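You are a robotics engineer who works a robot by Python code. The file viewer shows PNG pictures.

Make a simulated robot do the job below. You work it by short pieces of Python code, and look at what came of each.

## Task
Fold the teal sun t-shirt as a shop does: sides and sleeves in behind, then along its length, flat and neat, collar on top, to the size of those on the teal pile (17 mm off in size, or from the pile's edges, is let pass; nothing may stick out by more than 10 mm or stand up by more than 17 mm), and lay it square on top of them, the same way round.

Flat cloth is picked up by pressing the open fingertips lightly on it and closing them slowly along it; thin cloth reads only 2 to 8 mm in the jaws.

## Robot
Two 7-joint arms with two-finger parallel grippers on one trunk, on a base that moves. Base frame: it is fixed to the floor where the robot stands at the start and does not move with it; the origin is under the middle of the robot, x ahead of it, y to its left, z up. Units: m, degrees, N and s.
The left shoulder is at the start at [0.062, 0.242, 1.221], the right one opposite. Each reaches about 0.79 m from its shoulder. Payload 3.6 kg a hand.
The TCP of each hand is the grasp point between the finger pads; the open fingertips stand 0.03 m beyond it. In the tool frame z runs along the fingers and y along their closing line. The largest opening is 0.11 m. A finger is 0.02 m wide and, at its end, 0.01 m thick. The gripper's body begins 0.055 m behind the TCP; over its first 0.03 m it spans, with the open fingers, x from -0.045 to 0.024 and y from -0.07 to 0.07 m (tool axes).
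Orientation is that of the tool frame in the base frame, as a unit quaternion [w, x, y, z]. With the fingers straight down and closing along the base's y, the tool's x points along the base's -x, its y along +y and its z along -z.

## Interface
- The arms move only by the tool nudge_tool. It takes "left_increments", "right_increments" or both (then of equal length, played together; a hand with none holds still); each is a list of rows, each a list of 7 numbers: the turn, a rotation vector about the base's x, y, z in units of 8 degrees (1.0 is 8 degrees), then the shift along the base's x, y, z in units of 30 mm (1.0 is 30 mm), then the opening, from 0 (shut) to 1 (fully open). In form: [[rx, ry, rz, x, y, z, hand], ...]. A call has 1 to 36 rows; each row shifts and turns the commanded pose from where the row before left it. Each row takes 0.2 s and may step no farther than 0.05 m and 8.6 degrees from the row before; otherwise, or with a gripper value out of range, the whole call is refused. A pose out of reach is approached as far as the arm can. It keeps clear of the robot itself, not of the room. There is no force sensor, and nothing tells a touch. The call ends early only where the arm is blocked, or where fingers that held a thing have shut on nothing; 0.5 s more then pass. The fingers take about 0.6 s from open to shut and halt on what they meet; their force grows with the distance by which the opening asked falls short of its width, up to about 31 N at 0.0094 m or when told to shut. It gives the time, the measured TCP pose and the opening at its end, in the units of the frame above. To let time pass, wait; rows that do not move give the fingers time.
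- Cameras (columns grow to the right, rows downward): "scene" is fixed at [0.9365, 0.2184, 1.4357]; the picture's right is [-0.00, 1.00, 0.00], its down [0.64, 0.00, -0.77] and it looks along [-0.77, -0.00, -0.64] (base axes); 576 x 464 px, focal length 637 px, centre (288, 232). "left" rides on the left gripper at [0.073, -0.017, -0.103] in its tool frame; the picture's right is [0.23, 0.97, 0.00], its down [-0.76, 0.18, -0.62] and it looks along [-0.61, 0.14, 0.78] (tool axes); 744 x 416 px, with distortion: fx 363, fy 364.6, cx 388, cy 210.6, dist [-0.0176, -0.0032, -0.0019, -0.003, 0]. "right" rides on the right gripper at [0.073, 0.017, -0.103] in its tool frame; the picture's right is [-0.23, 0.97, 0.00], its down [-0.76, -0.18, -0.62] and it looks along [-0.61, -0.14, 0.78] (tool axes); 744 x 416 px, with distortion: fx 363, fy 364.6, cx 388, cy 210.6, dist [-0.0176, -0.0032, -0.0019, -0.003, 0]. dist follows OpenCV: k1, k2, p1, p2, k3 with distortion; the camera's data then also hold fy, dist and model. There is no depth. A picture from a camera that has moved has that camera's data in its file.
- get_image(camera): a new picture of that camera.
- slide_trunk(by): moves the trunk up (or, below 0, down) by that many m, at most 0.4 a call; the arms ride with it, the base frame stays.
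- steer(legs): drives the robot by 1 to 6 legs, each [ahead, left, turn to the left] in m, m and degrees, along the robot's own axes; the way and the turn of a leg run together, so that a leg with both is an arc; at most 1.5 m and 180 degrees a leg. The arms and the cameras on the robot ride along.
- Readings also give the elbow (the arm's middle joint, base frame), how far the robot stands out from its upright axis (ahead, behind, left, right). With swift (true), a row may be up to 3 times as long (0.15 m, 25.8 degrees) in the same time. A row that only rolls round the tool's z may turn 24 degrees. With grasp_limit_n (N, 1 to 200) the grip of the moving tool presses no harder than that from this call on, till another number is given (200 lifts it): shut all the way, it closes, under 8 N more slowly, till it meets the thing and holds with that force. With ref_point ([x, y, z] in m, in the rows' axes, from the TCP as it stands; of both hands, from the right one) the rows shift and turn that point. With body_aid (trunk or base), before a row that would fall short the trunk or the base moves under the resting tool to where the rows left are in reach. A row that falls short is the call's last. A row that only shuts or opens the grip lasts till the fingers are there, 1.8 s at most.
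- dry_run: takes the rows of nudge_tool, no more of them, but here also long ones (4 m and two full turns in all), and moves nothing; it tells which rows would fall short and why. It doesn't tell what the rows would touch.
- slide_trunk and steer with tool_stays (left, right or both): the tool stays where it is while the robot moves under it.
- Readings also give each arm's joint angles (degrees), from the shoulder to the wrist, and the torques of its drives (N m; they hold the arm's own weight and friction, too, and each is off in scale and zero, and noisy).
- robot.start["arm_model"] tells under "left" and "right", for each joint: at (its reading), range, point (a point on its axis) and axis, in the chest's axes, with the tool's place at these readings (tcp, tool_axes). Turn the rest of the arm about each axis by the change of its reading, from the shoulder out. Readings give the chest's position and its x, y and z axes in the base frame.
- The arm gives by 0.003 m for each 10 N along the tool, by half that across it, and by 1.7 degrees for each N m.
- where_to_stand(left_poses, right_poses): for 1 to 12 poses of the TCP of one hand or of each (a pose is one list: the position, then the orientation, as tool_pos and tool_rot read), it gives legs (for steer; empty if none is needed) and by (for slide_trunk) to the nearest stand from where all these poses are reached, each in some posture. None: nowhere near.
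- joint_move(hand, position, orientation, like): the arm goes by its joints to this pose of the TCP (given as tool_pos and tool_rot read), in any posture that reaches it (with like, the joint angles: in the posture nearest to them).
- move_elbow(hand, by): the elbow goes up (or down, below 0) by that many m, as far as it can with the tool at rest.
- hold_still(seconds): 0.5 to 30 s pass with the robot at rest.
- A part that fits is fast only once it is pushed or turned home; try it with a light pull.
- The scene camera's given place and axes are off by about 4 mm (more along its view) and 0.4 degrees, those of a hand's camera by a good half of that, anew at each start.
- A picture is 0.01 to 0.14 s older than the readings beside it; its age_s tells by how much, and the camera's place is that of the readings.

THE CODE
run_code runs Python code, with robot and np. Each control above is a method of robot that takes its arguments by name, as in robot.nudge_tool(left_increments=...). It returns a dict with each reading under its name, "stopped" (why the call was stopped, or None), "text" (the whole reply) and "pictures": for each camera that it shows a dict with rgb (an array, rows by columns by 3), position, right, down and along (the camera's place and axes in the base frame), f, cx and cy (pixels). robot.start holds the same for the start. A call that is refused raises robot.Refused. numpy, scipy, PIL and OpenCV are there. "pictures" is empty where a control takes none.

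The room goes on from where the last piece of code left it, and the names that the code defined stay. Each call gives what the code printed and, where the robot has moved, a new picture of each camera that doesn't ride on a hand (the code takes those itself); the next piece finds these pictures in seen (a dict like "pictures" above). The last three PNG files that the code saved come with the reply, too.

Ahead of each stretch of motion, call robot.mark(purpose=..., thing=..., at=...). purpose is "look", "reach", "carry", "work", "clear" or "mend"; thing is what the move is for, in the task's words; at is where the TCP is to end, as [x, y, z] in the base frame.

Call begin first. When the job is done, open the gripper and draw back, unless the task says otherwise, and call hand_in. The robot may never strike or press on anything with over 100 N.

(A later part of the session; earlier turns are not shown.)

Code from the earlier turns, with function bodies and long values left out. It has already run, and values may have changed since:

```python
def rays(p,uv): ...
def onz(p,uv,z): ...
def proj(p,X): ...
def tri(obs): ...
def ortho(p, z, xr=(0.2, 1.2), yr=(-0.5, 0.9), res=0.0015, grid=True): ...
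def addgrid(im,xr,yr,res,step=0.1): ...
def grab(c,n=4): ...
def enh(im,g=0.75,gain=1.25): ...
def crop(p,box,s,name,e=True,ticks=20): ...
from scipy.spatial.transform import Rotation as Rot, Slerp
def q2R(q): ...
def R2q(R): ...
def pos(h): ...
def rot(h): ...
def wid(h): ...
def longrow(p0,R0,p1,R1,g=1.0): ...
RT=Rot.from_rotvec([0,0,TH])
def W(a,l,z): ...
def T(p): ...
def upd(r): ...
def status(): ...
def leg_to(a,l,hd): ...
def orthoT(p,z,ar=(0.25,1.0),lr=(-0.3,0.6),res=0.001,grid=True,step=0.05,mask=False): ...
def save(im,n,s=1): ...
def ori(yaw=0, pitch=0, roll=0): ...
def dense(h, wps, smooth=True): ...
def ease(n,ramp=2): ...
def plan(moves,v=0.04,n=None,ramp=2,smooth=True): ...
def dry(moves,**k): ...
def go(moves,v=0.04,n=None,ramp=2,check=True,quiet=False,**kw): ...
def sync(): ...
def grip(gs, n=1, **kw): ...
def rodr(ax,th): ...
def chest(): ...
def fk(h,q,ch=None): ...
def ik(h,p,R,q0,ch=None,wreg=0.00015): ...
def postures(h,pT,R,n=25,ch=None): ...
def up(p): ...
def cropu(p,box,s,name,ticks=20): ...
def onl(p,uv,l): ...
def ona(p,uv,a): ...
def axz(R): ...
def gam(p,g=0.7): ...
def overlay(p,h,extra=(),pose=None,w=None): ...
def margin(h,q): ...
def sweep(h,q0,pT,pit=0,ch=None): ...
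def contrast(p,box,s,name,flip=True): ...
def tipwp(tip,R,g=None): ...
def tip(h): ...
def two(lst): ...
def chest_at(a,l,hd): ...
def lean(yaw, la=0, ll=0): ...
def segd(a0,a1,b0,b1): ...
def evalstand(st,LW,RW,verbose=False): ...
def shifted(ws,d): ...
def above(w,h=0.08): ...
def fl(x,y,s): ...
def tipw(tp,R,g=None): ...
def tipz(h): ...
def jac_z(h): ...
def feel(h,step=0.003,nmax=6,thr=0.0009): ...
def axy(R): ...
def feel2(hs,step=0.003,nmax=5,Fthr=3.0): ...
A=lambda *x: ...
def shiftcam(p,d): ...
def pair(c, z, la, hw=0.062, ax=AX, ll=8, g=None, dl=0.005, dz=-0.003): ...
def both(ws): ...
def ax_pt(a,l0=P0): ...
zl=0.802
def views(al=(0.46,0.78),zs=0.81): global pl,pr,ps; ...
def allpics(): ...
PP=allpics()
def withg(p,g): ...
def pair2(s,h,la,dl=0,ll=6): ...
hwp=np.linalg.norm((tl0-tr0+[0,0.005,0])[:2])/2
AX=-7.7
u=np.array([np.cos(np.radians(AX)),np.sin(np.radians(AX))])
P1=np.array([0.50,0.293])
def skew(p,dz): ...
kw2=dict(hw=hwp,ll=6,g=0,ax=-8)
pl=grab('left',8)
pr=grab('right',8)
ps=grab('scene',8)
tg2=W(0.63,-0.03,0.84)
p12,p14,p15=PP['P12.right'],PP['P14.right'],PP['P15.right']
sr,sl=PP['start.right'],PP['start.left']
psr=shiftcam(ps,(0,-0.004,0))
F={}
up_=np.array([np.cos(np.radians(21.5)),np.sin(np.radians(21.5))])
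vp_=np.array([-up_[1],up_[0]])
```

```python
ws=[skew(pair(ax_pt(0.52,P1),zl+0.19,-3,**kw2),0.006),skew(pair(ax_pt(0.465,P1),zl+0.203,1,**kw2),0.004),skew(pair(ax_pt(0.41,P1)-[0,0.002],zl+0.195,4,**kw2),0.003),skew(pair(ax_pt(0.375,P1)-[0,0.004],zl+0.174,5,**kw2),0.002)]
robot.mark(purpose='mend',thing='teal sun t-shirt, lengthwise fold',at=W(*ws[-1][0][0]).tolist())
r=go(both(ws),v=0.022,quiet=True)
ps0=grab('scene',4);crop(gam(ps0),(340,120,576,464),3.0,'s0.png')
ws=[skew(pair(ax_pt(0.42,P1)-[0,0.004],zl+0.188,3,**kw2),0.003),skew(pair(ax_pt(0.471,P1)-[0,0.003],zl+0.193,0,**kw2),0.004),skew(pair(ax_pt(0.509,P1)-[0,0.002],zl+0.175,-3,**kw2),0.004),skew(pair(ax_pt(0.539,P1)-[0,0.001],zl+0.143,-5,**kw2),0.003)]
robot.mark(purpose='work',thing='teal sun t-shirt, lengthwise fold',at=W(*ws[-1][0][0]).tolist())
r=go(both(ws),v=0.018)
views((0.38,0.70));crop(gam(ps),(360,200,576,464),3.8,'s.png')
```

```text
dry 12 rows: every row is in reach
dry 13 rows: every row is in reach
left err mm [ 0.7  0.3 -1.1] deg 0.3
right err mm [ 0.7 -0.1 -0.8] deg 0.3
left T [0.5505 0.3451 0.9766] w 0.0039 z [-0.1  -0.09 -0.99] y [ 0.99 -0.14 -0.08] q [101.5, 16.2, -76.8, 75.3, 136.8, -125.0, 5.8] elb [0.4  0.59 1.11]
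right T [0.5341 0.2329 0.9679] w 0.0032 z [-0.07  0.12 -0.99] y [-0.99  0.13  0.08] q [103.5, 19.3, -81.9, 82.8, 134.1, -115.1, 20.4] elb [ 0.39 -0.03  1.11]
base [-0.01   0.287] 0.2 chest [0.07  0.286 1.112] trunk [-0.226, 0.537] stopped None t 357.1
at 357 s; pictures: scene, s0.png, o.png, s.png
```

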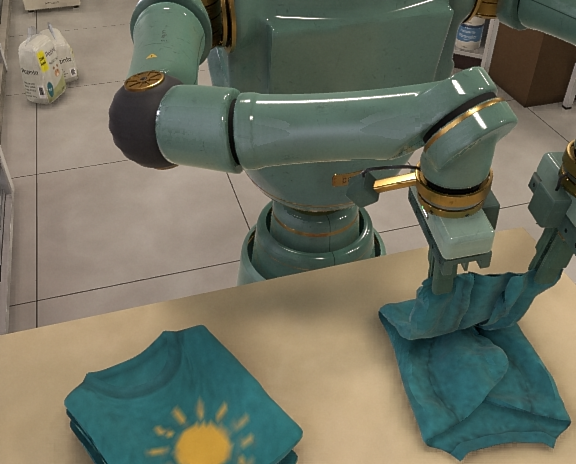

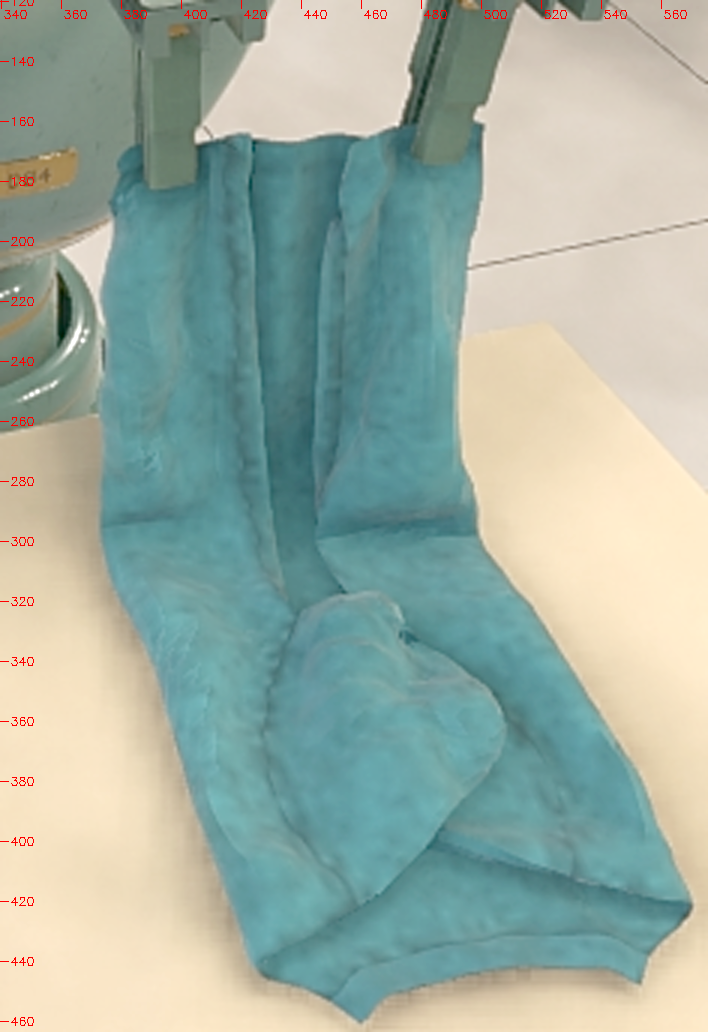

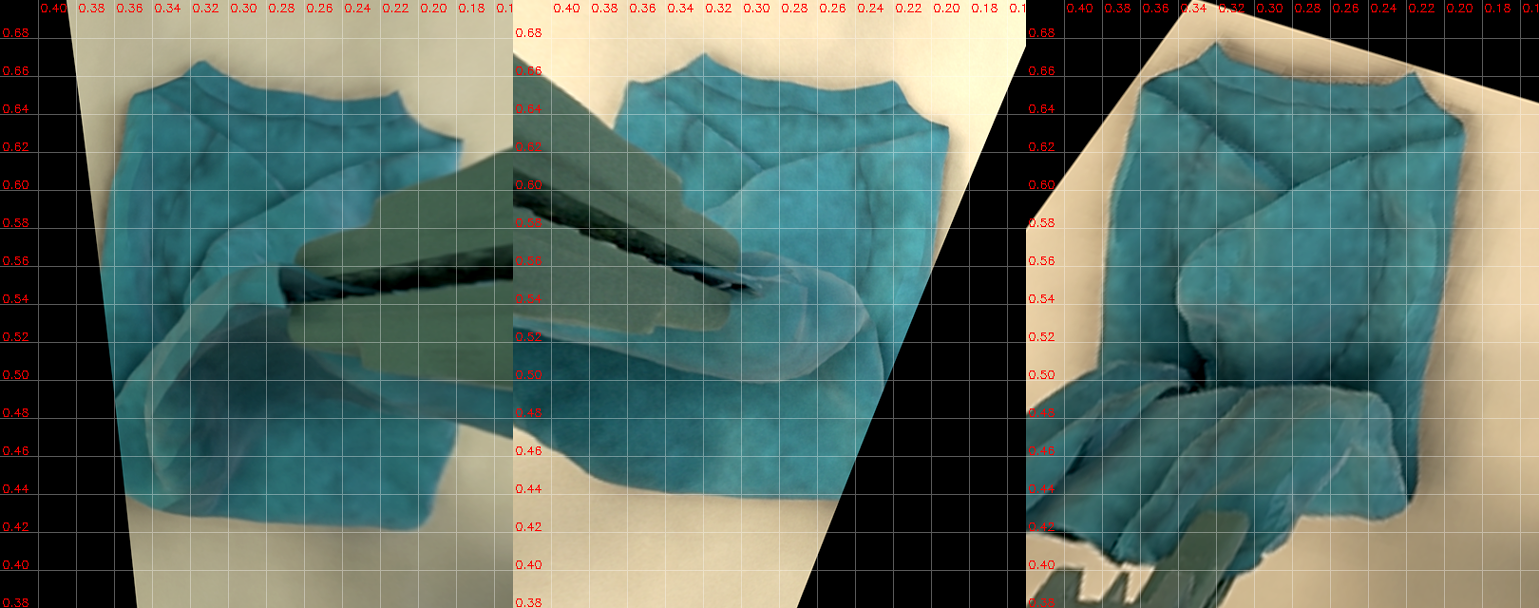

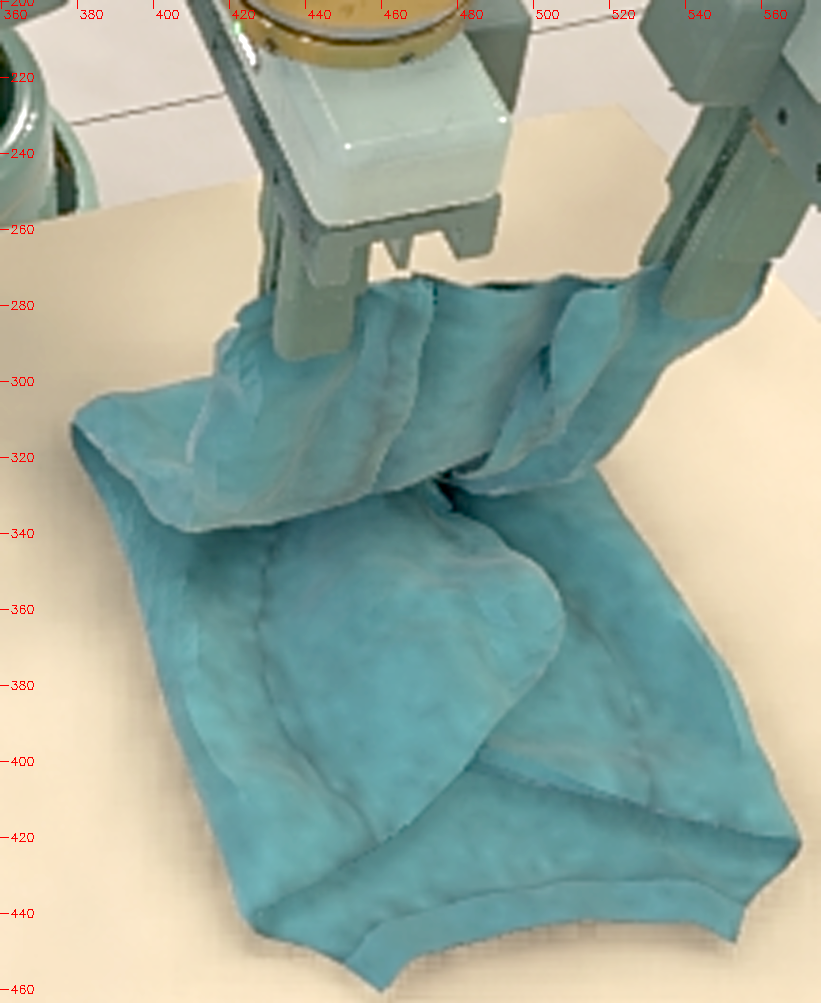

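```python
kw4=dict(hw=hwp+0.001,ll=6,g=0)
ws=[skew(pair(ax_pt(0.566,P1),zl+0.110,-6,ax=-7.5,**kw4),0.002),pair(ax_pt(0.587,P1),zl+0.070,-6,ax=-7,**kw4),pair(ax_pt(0.598,P1),zl+0.042,-5,ax=-6.5,**kw4),pair(ax_pt(0.603,P1),zl+0.025,-4,ax=-6.5,**kw4)]
robot.mark(purpose='work',thing='teal sun t-shirt, lengthwise fold',at=W(*ws[-1][0][0]).tolist())
r=go(both(ws),v=0.014)
views((0.38,0.70),zs=0.825);save(up(pr),'r.png',1.3);save(up(gam(pl)),'l.png',1.3)
```

```text
dry 12 rows: every row is in reach
left err mm [ 0.7  0.3 -0.7] deg 0.4
right err mm [ 0.5  0.2 -0.7] deg 0.3
left T [0.6126 0.3387 0.8561] w 0.0039 z [-0.08 -0.1  -0.99] y [ 0.99 -0.12 -0.07] q [89.3, 5.4, -73.5, 49.7, 114.2, -112.6, -17.8] elb [0.39 0.53 1.04]
right T [0.5988 0.2245 0.8531] w 0.0032 z [-0.06  0.11 -0.99] y [-0.99  0.11  0.07] q [90.3, 11.7, -79.4, 60.4, 116.3, -106.9, -1.8] elb [0.39 0.01 1.05]
base [-0.01   0.287] 0.2 chest [0.07  0.286 1.112] trunk [-0.226, 0.537] stopped None t 360.0
at 360 s; pictures: scene, o.png, r.png, l.png
```

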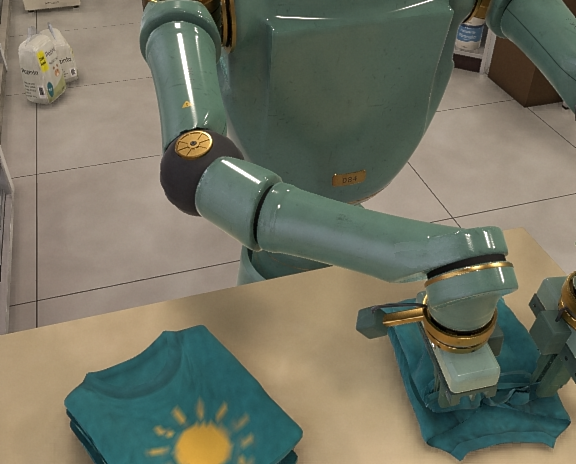

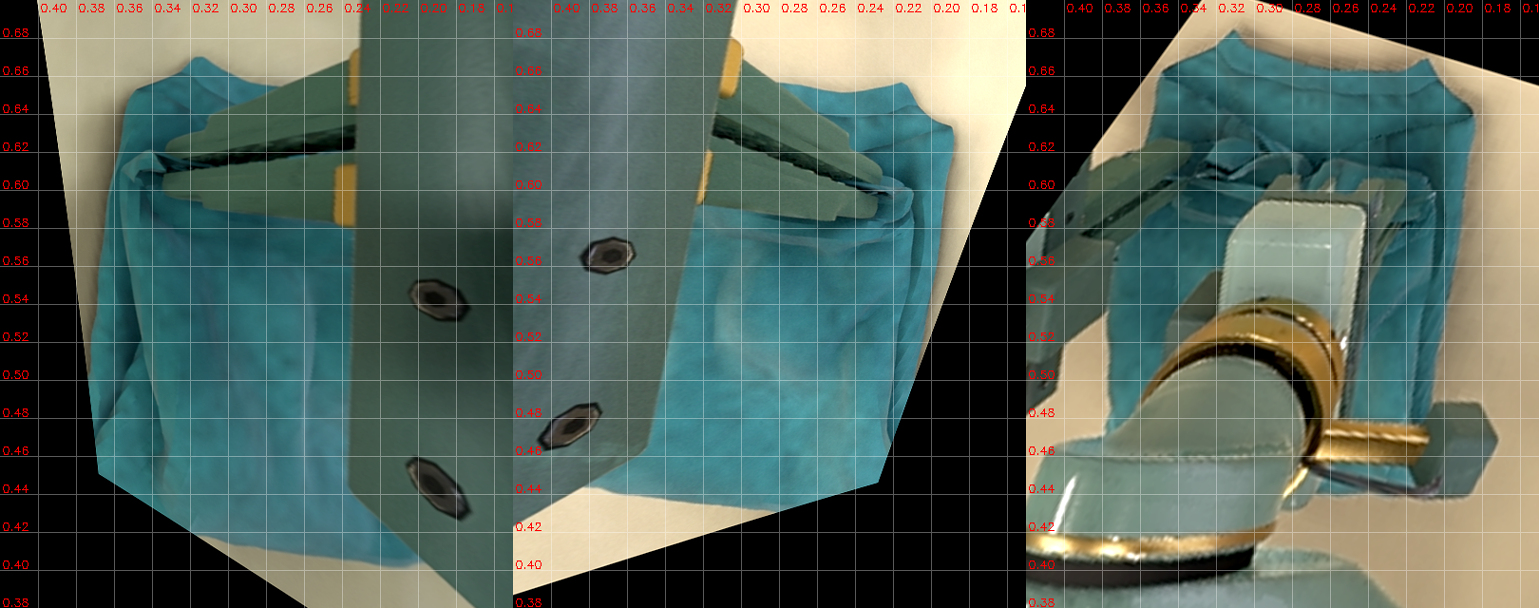

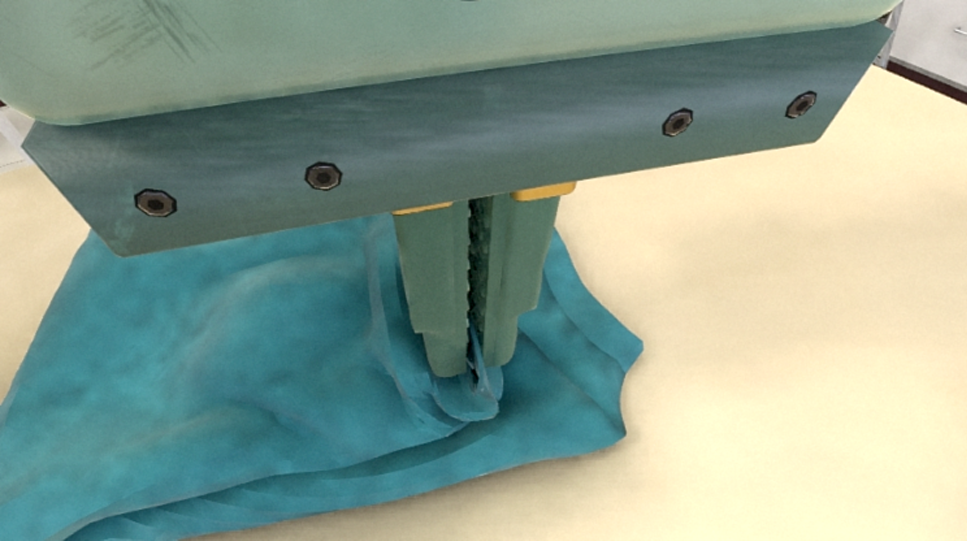

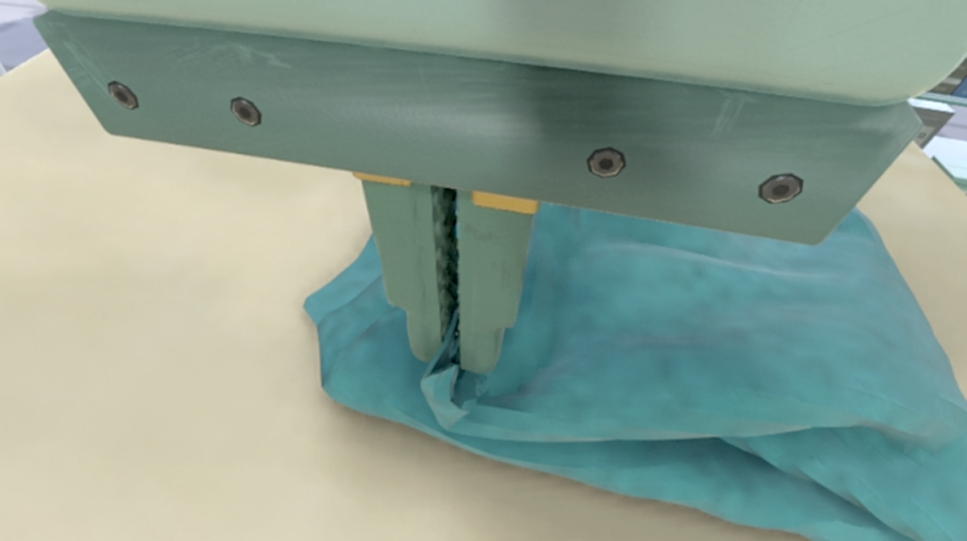

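```python
kw5=dict(hw=0.058,ll=7,ax=-7.5)
ws=[pair(ax_pt(0.613,P1),zl+0.029,-4,g=0.2,**kw5),pair(ax_pt(0.622,P1),zl+0.052,-3,g=0.42,**kw5),pair(ax_pt(0.632,P1),zl+0.075,-2,g=0.45,**kw5)]
robot.mark(purpose='clear',thing='teal sun t-shirt, hem',at=W(*ws[-1][0][0]).tolist())
r=go(both(ws[:1]),n=3,ramp=0,quiet=True)
r=go(both(ws[1:]),v=0.016)
views((0.38,0.70),zs=0.825);save(up(pr),'r.png',1.4);save(up(gam(pl)),'l.png',1.4)
```

```text
dry 3 rows: every row is in reach
dry 6 rows: every row is in reach
left err mm [ 1.2  0.9 -1.1] deg 0.2
right err mm [ 0.7  0.4 -0.5] deg 0.1
left T [0.6423 0.337  0.9057] w 0.049 z [-0.05 -0.11 -0.99] y [ 0.99 -0.13 -0.03] q [95.4, -0.1, -70.3, 36.9, 115.0, -115.3, -24.0] elb [0.4  0.5  1.08]
right T [0.6256 0.2193 0.9033] w 0.0492 z [-0.02  0.12 -0.99] y [-0.99  0.13  0.03] q [95.5, 9.7, -77.2, 54.0, 119.1, -110.7, -3.1] elb [0.4  0.02 1.07]
base [-0.01   0.287] 0.2 chest [0.07  0.286 1.112] trunk [-0.226, 0.537] stopped None t 362.5
at 363 s; pictures: scene, o.png, r.png, l.png
```

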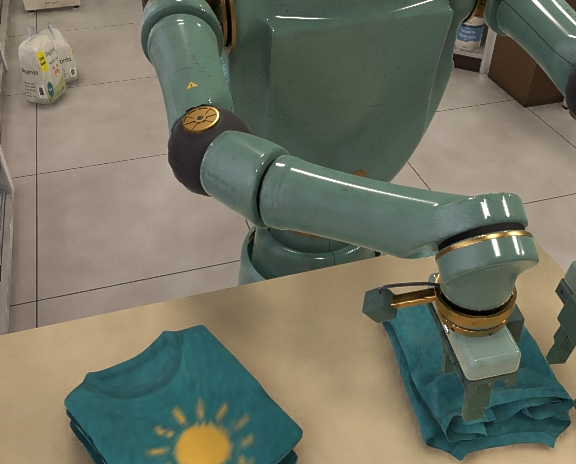

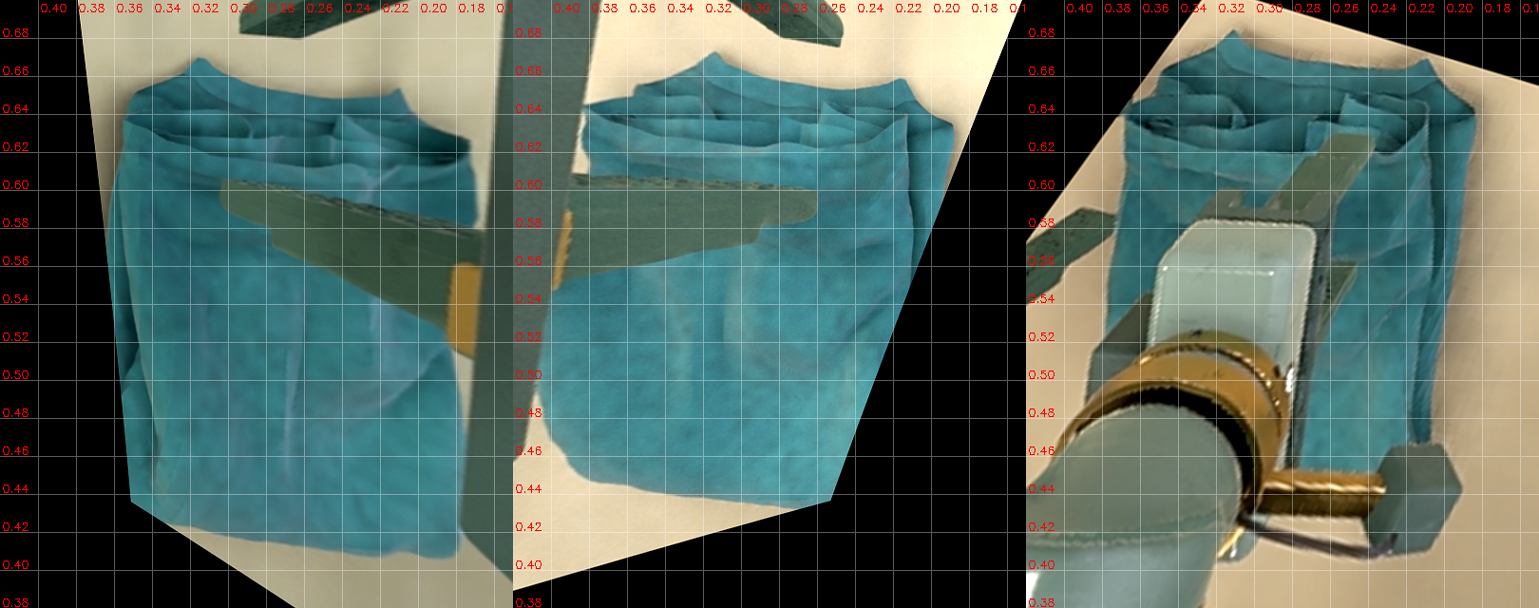

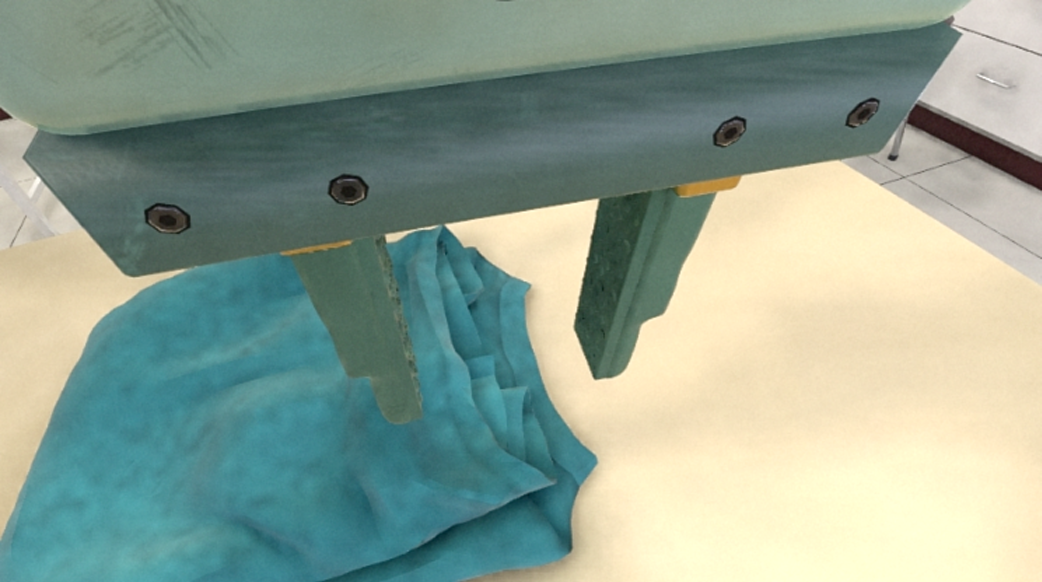

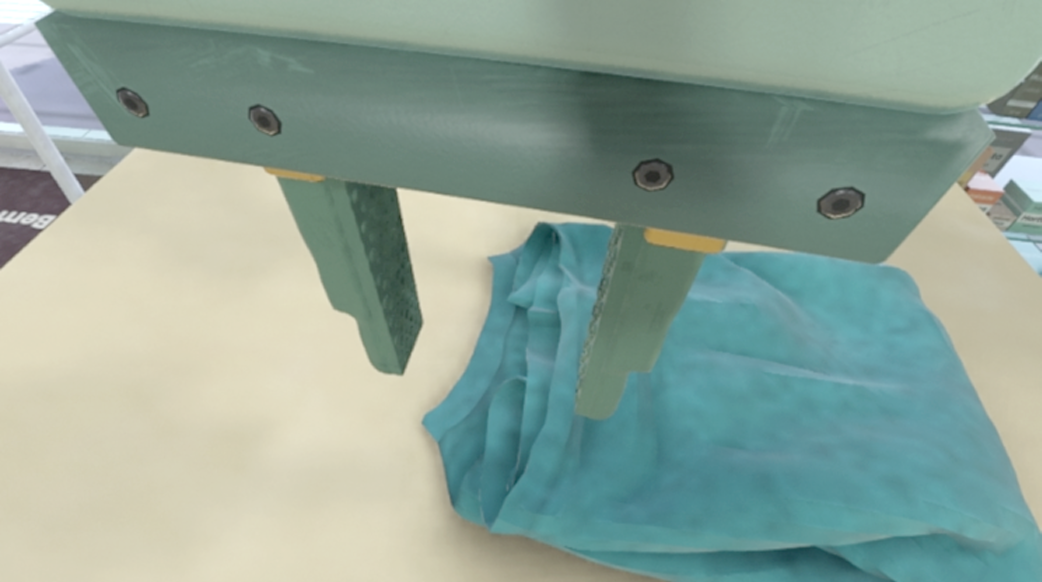

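```python
status()
```

```text
left T [0.6423 0.337  0.9057] w 0.049 z [-0.05 -0.11 -0.99] y [ 0.99 -0.13 -0.03] q [95.4, -0.1, -70.3, 36.9, 115.0, -115.3, -24.0] elb [0.4  0.5  1.08]
right T [0.6256 0.2193 0.9033] w 0.0492 z [-0.02  0.12 -0.99] y [-0.99  0.13  0.03] q [95.5, 9.7, -77.2, 54.0, 119.1, -110.7, -3.1] elb [0.4  0.02 1.07]
base [-0.01   0.287] 0.2 chest [0.07  0.286 1.112] trunk [-0.226, 0.537] stopped None t 362.5
at 363 s; pictures: none, as the robot has not moved
```

```python
views((0.40,0.74),0.812)
save(np.vstack([pl['rgb'],pr['rgb']]),'h.png',1.3)
save(ps['rgb'],'s.png',2)
```

```text
at 363 s; pictures: o.png, h.png, s.png
```

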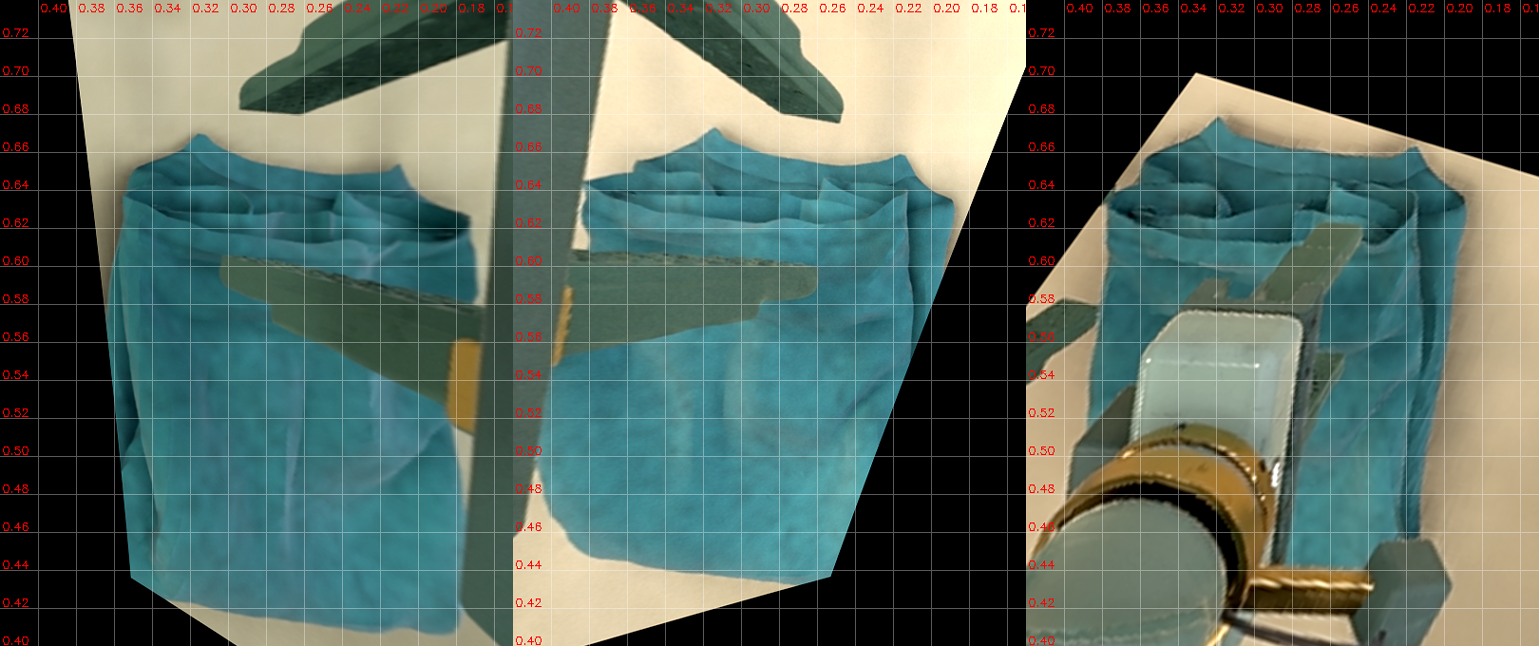

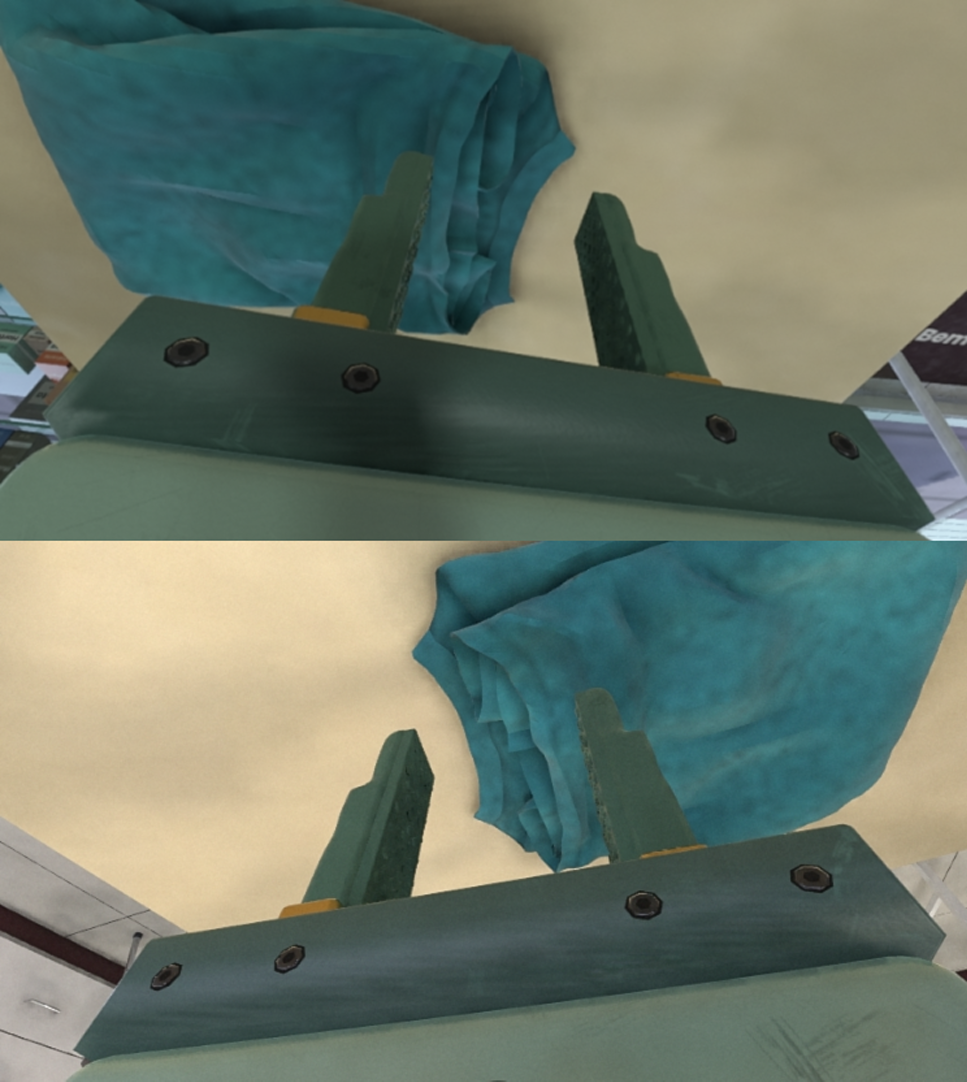

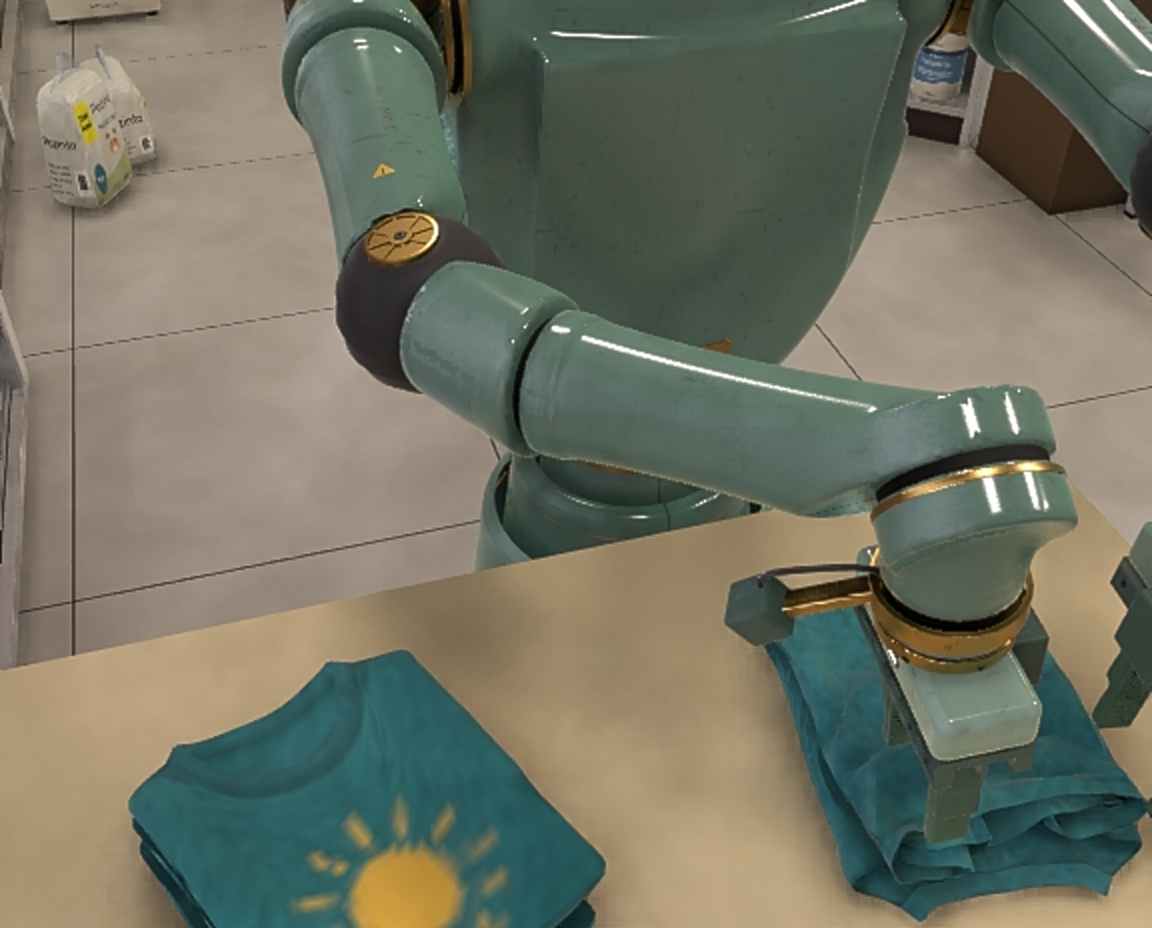

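```python
crop(pl,(310,10,480,280),4,'a.png'); crop(pr,(300,0,480,270),4,'b.png'); crop(ps,(400,370,576,464),7,'c.png')
```

```text
at 363 s; pictures: a.png, b.png, c.png
```

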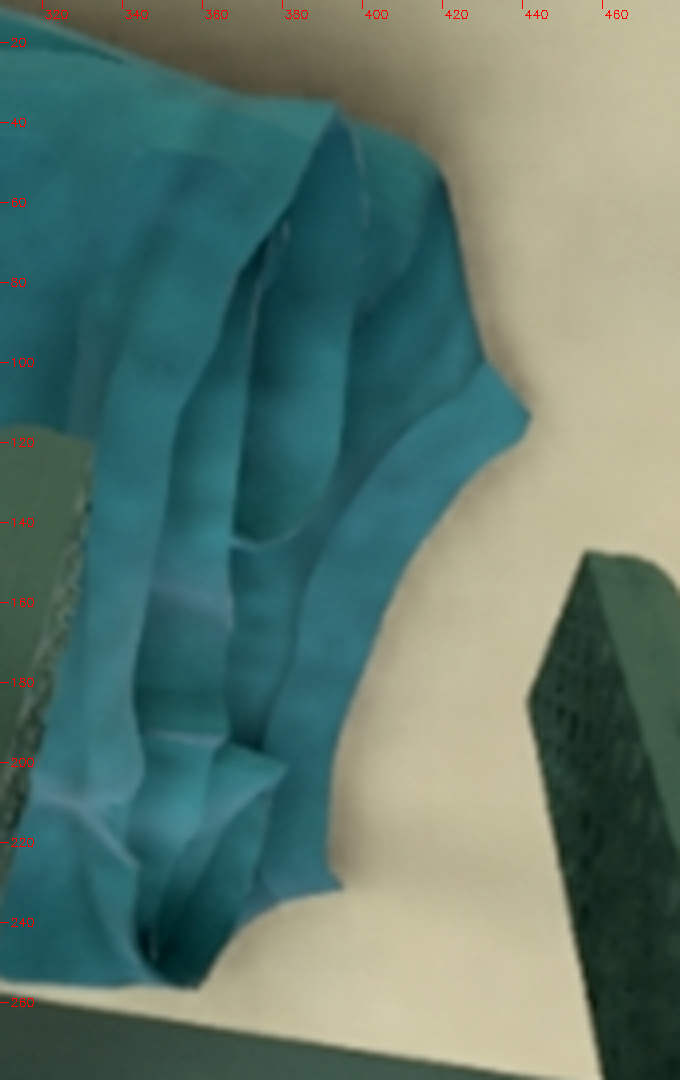

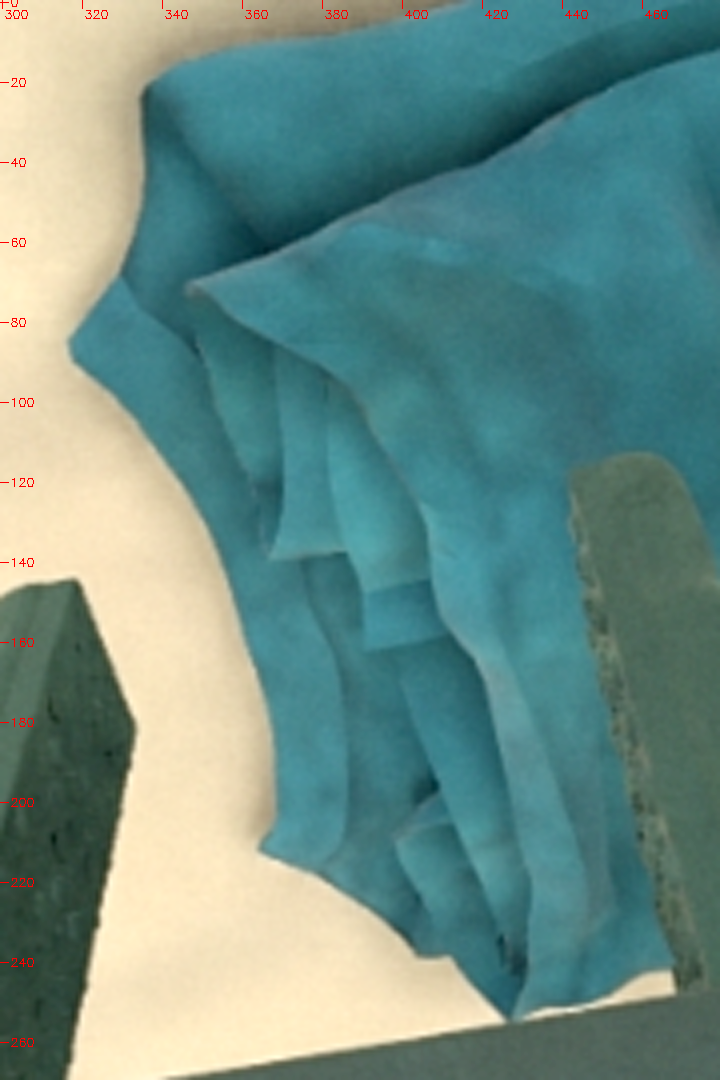

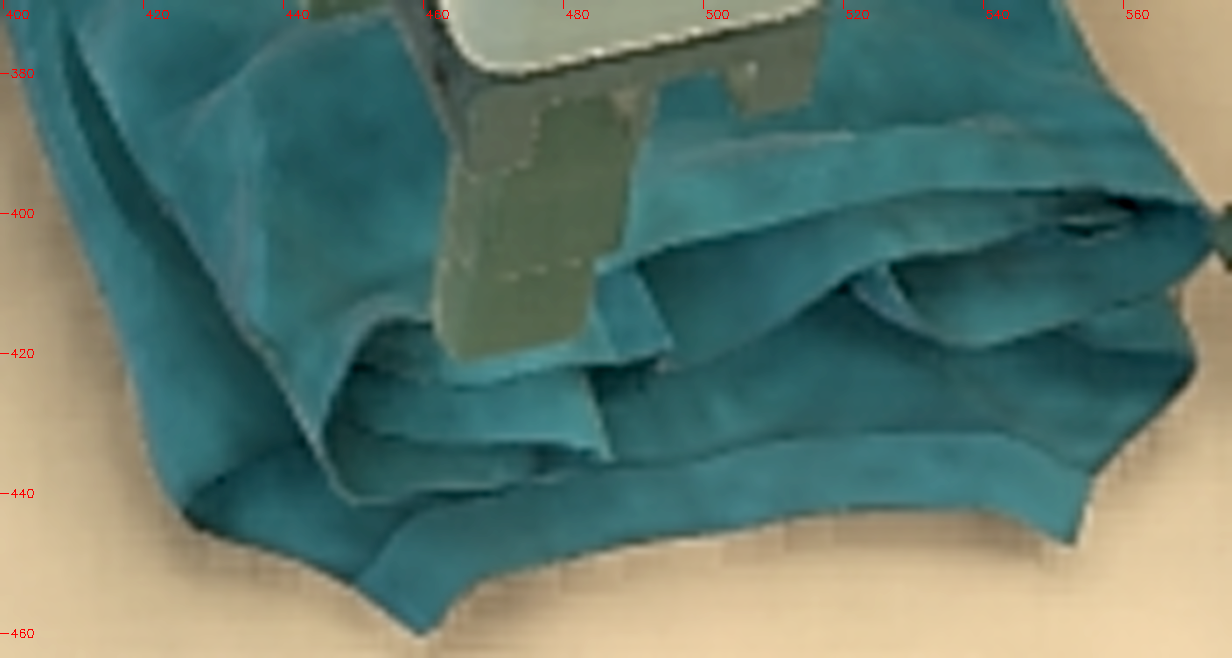

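```python
pts={'hemL':[(393,35),(428,255),(572,402)],'hemR':[(358,256),(346,71),(446,435)],'neckL':[(442,113),(364,212),(553,447)],'neckR':[(395,231),(317,86),(460,460)],'flapR':[(381,200),(367,138),(486,435)],'crease':[(364,195),(391,162),(495,419)]}
for k,(a,b,c) in pts.items():
    X,e=tri([(pl,A(*a)),(pr,A(*b))]);X2,e2=tri([(pl,A(*a)),(ps,A(*c))]);X3,e3=tri([(pr,A(*b)),(ps,A(*c))])
    print(k,T(X).round(4),T(X2).round(4),T(X3).round(4),e,e2,e3)
for z in (0.815,0.825):
    print('L outer',z,[T(x).round(3).tolist() for x in onz(pl,A((393,35),(382,58),(368,80),(353,115),(348,155)),z)])
    print('R outer',z,[T(x).round(3).tolist() for x in onz(pr,A((346,71),(368,85),(386,96),(407,130),(410,152)),z-0.003)])
print('L sh',[T(x).round(3).tolist() for x in onz(pl,A((419,52),(425,80),(431,100),(442,113),(425,130)),0.804)])
print('R sh',[T(x).round(3).tolist() for x in onz(pr,A((335,22),(335,50),(329,68),(317,86),(333,103),(350,130)),0.801)])
```

```text
hemL [0.6383 0.3608 0.8238] [0.6397 0.3635 0.827 ] [0.64   0.3679 0.8199] [array([2.8, 0.8]), array([ 1.6, -0.3])] [array([ 6.1, -2.5]), array([-2.3, -1.8])] [array([1.3, 1.4]), array([-0.6,  1.2])]
hemR [0.631  0.203  0.8321] [0.6334 0.2066 0.8302] [0.6371 0.2083 0.8227] [array([4.9, 1.6]), array([ 8. , -2.2])] [array([ 8.6, -3.1]), array([-3.6, -5.7])] [array([1.3, 4.1]), array([-1.7,  0.7])]
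neckL [0.6716 0.314  0.8057] [0.6732 0.3191 0.81  ] [0.6749 0.323  0.8007] [array([2.4, 0.9]), array([ 1.9, -0.7])] [array([ 7.4, -2.8]), array([-3.6, -2.8])] [array([2.3, 3.5]), array([-1.9,  2.2])]
neckR [0.655  0.2125 0.8112] [0.6573 0.2152 0.8104] [0.6592 0.217  0.8042] [array([2.1, 0.8]), array([ 3.1, -1. ])] [array([ 5.5, -1.9]), array([-2.9, -3.6])] [array([1.1, 3.1]), array([-1.5,  0.6])]
flapR [0.6417 0.2491 0.8168] [0.6433 0.2535 0.8186] [0.6448 0.255  0.8118] [array([2.6, 0.8]), array([ 3.1, -0.9])] [array([ 5.4, -1.9]), array([-2.4, -3. ])] [array([1.8, 3.7]), array([-1.8,  1.3])]
crease [0.6315 0.2625 0.8283] [0.6332 0.2674 0.8299] [0.6354 0.2696 0.8221] [array([4.4, 1.3]), array([ 4.9, -1.2])] [array([ 7.3, -2.5]), array([-2.9, -3.8])] [array([2. , 3.4]), array([-1.6,  1.5])]
L outer 0.815 [[0.637, 0.358, 0.815], [0.632, 0.346, 0.815], [0.626, 0.334, 0.815], [0.619, 0.312, 0.815], [0.616, 0.283, 0.815]]
R outer 0.815 [[0.639, 0.21, 0.812], [0.631, 0.222, 0.812], [0.625, 0.231, 0.812], [0.621, 0.256, 0.812], [0.624, 0.272, 0.812]]
L outer 0.825 [[0.637, 0.361, 0.825], [0.633, 0.35, 0.825], [0.627, 0.338, 0.825], [0.62, 0.318, 0.825], [0.617, 0.291, 0.825]]
R outer 0.825 [[0.637, 0.207, 0.822], [0.63, 0.217, 0.822], [0.623, 0.226, 0.822], [0.62, 0.25, 0.822], [0.623, 0.264, 0.822]]
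L sh [[0.651, 0.347, 0.804], [0.657, 0.332, 0.804], [0.662, 0.321, 0.804], [0.67, 0.314, 0.804], [0.662, 0.301, 0.804]]
R sh [[0.636, 0.19, 0.801], [0.642, 0.202, 0.801], [0.649, 0.21, 0.801], [0.66, 0.217, 0.801], [0.656, 0.229, 0.801], [0.655, 0.249, 0.801]]
at 363 s; pictures: none, as the robot has not moved
```

```python
Rz_=RT*Rot.from_euler('z',AX,degrees=True)*RT.inv()
def hR(h,la,ll=7): return Rz_*(lean(-90,la,-ll) if h=='left' else lean(90,la,ll))
NL=A(0.607,0.340);NR=A(0.602,0.227)   # inner face of the near finger
def nearw(h,N,zn,w,la,ll=7):
    # waypoint with the near finger's inner tip edge at (N,zn), opening w
    R=hR(h,la,ll);y=axy(R);y=y*np.sign(y[0])
    return tipw(A(*N,zn)+y*w/2,R,w/0.11)
wl=nearw('left',NL,0.835,0.0615,-7);wr=nearw('right',NR,0.832,0.0645,-7)
print(wl[0],wr[0],u)
print(dry({'left':[nearw('left',NL,0.81,0.0615,-7)],'right':[nearw('right',NR,0.807,0.0645,-7)]}))
for st in [(-0.01,0.287,0),(0.03,0.287,0),(0.04,0.28,0)]:
    print(st,evalstand(st,[nearw('left',NL,0.81,0.0615,-7),nearw('left',NL,0.81,0.03,-11)],[nearw('right',NR,0.807,0.0645,-7),nearw('right',NR,0.807,0.03,-11)],True))
print(leg_to(0.035,0.28,0))
```

```text
[0.6413005  0.3387959  0.86083774] [0.63686571 0.21886362 0.85765628] [ 0.9909832  -0.13398619]
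dry 2 rows: left hand would fall short: row 2 (row 2: the arm is stretched; short by 0.015 m and 1.0 degrees; the last pose is in reach with the trunk moved by -0.15 m; with body_aid the robot looks for a place from which the rows are in reach)
False
left [  93.  -10.  -80.   13.  119. -107.  -41.] 0.004 [[0.39, 0.44, 1.06], [0.66, 0.36, 1.02]]
right [  91.   -0.  -77.   31.  116. -106.  -19.] 0.0 [[0.39, 0.07, 1.05], [0.66, 0.19, 1.02]]
left [  93.  -11.  -78.   11.  121. -112.  -40.] 0.003 [[0.39, 0.44, 1.06], [0.66, 0.36, 1.02]]
right [  90.    0.  -76.   32.  120. -110.  -16.] 0.0 [[0.39, 0.07, 1.05], [0.65, 0.19, 1.02]]
(-0.01, 0.287, 0) (np.float64(0.005), np.float64(0.121), 9)
left [  89.    6.  -78.   49.  118. -110.  -20.] 0.0 [[0.43, 0.53, 1.04], [0.67, 0.36, 1.02]]
right [  87.   10.  -76.   57.  115. -108.   -4.] 0.0 [[0.43, 0.01, 1.03], [0.66, 0.19, 1.02]]
left [  89.    6.  -78.   49.  123. -115.  -17.] 0.0 [[0.43, 0.53, 1.04], [0.67, 0.36, 1.02]]
right [  87.   11.  -76.   57.  120. -112.   -1.] 0.0 [[0.43, 0.01, 1.03], [0.65, 0.19, 1.02]]
(0.03, 0.287, 0) (np.float64(0.0), np.float64(0.12), 29)
left [  88.    9.  -78.   55.  118. -111.  -17.] 0.0 [[0.44, 0.54, 1.03], [0.67, 0.36, 1.02]]
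right [  86.   11.  -76.   60.  115. -108.   -1.] 0.0 [[0.44, 0.0, 1.03], [0.66, 0.19, 1.02]]
left [  88.    9.  -79.   56.  123. -115.  -15.] 0.0 [[0.44, 0.54, 1.03], [0.67, 0.36, 1.02]]
right [  86.   11.  -76.   61.  120. -111.    1.] 0.0 [[0.44, 0.0, 1.02], [0.65, 0.19, 1.02]]
(0.04, 0.28, 0) (np.float64(0.0), np.float64(0.12), 32)
[0.04513200606269579, -0.007466346050507003, -0.1999999999999993]
at 363 s; pictures: scene
```

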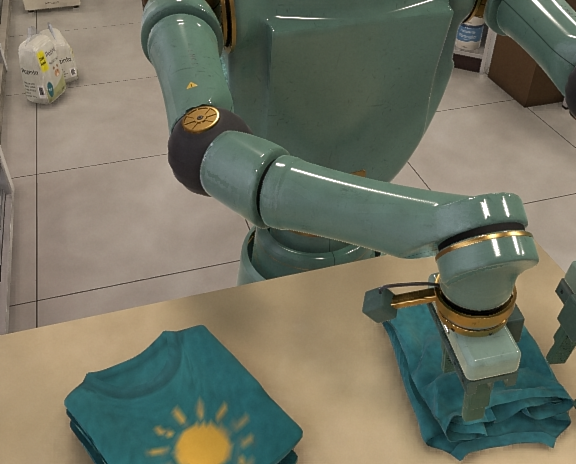

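```python
robot.mark(purpose='reach',thing='collar end of the folded teal sun t-shirt',at=W(0.641,0.339,0.84).tolist())
r=upd(robot.steer(legs=[[0.04,0,0]],tool_stays='both'));print(r['stopped']);sync();status()
go({'left':[nearw('left',NL,0.832,0.0615,-7)],'right':[nearw('right',NR,0.829,0.0645,-7)]},v=0.02)
pl=grab('left',4);pr=grab('right',4)
def foot(h,zn,w,la,N):
    p,R,g=nearw(h,N,zn,w,la);return overlay(pl if h=='left' else pr,h,pose=(W(*p),R),w=w)
crop(foot('left',0.81,0.0615,-7,NL),(220,0,560,260),3,'a.png');crop(foot('right',0.807,0.0645,-7,NR),(220,0,560,260),3,'b.png')
```

```text
None
left T [0.6408 0.3368 0.9058] w 0.049 z [-0.05 -0.11 -0.99] y [ 0.99 -0.13 -0.04] q [92.5, 9.2, -72.1, 59.7, 118.9, -117.7, -9.6] elb [0.44 0.55 1.06]
right T [0.6242 0.2189 0.9032] w 0.0492 z [-0.02  0.13 -0.99] y [-0.99  0.13  0.04] q [94.6, 16.7, -78.8, 71.1, 120.5, -110.2, 6.7] elb [ 0.43 -0.02  1.07]
base [0.03  0.282] 0.3 chest [0.108 0.286 1.112] trunk [-0.225, 0.538] stopped None t 364.4
dry 5 rows: every row is in reach
left err mm [-0.  -0.4 -0.2] deg 0.2
right err mm [ 0.4 -0.1 -0.4] deg 0.2
left T [0.6413 0.3384 0.8576] w 0.0621 z [-0.13 -0.1  -0.99] y [ 0.98 -0.14 -0.12] q [88.8, 5.4, -72.2, 50.1, 117.2, -116.6, -16.1] elb [0.43 0.53 1.04]
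right T [0.6373 0.2188 0.8543] w 0.0653 z [-0.1   0.14 -0.99] y [-0.98  0.13  0.12] q [89.9, 11.7, -77.9, 58.1, 119.2, -109.0, -2.2] elb [0.43 0.01 1.04]
base [0.03  0.282] 0.3 chest [0.108 0.286 1.112] trunk [-0.225, 0.538] stopped None t 366.0
at 366 s; pictures: scene, a.png, b.png
```

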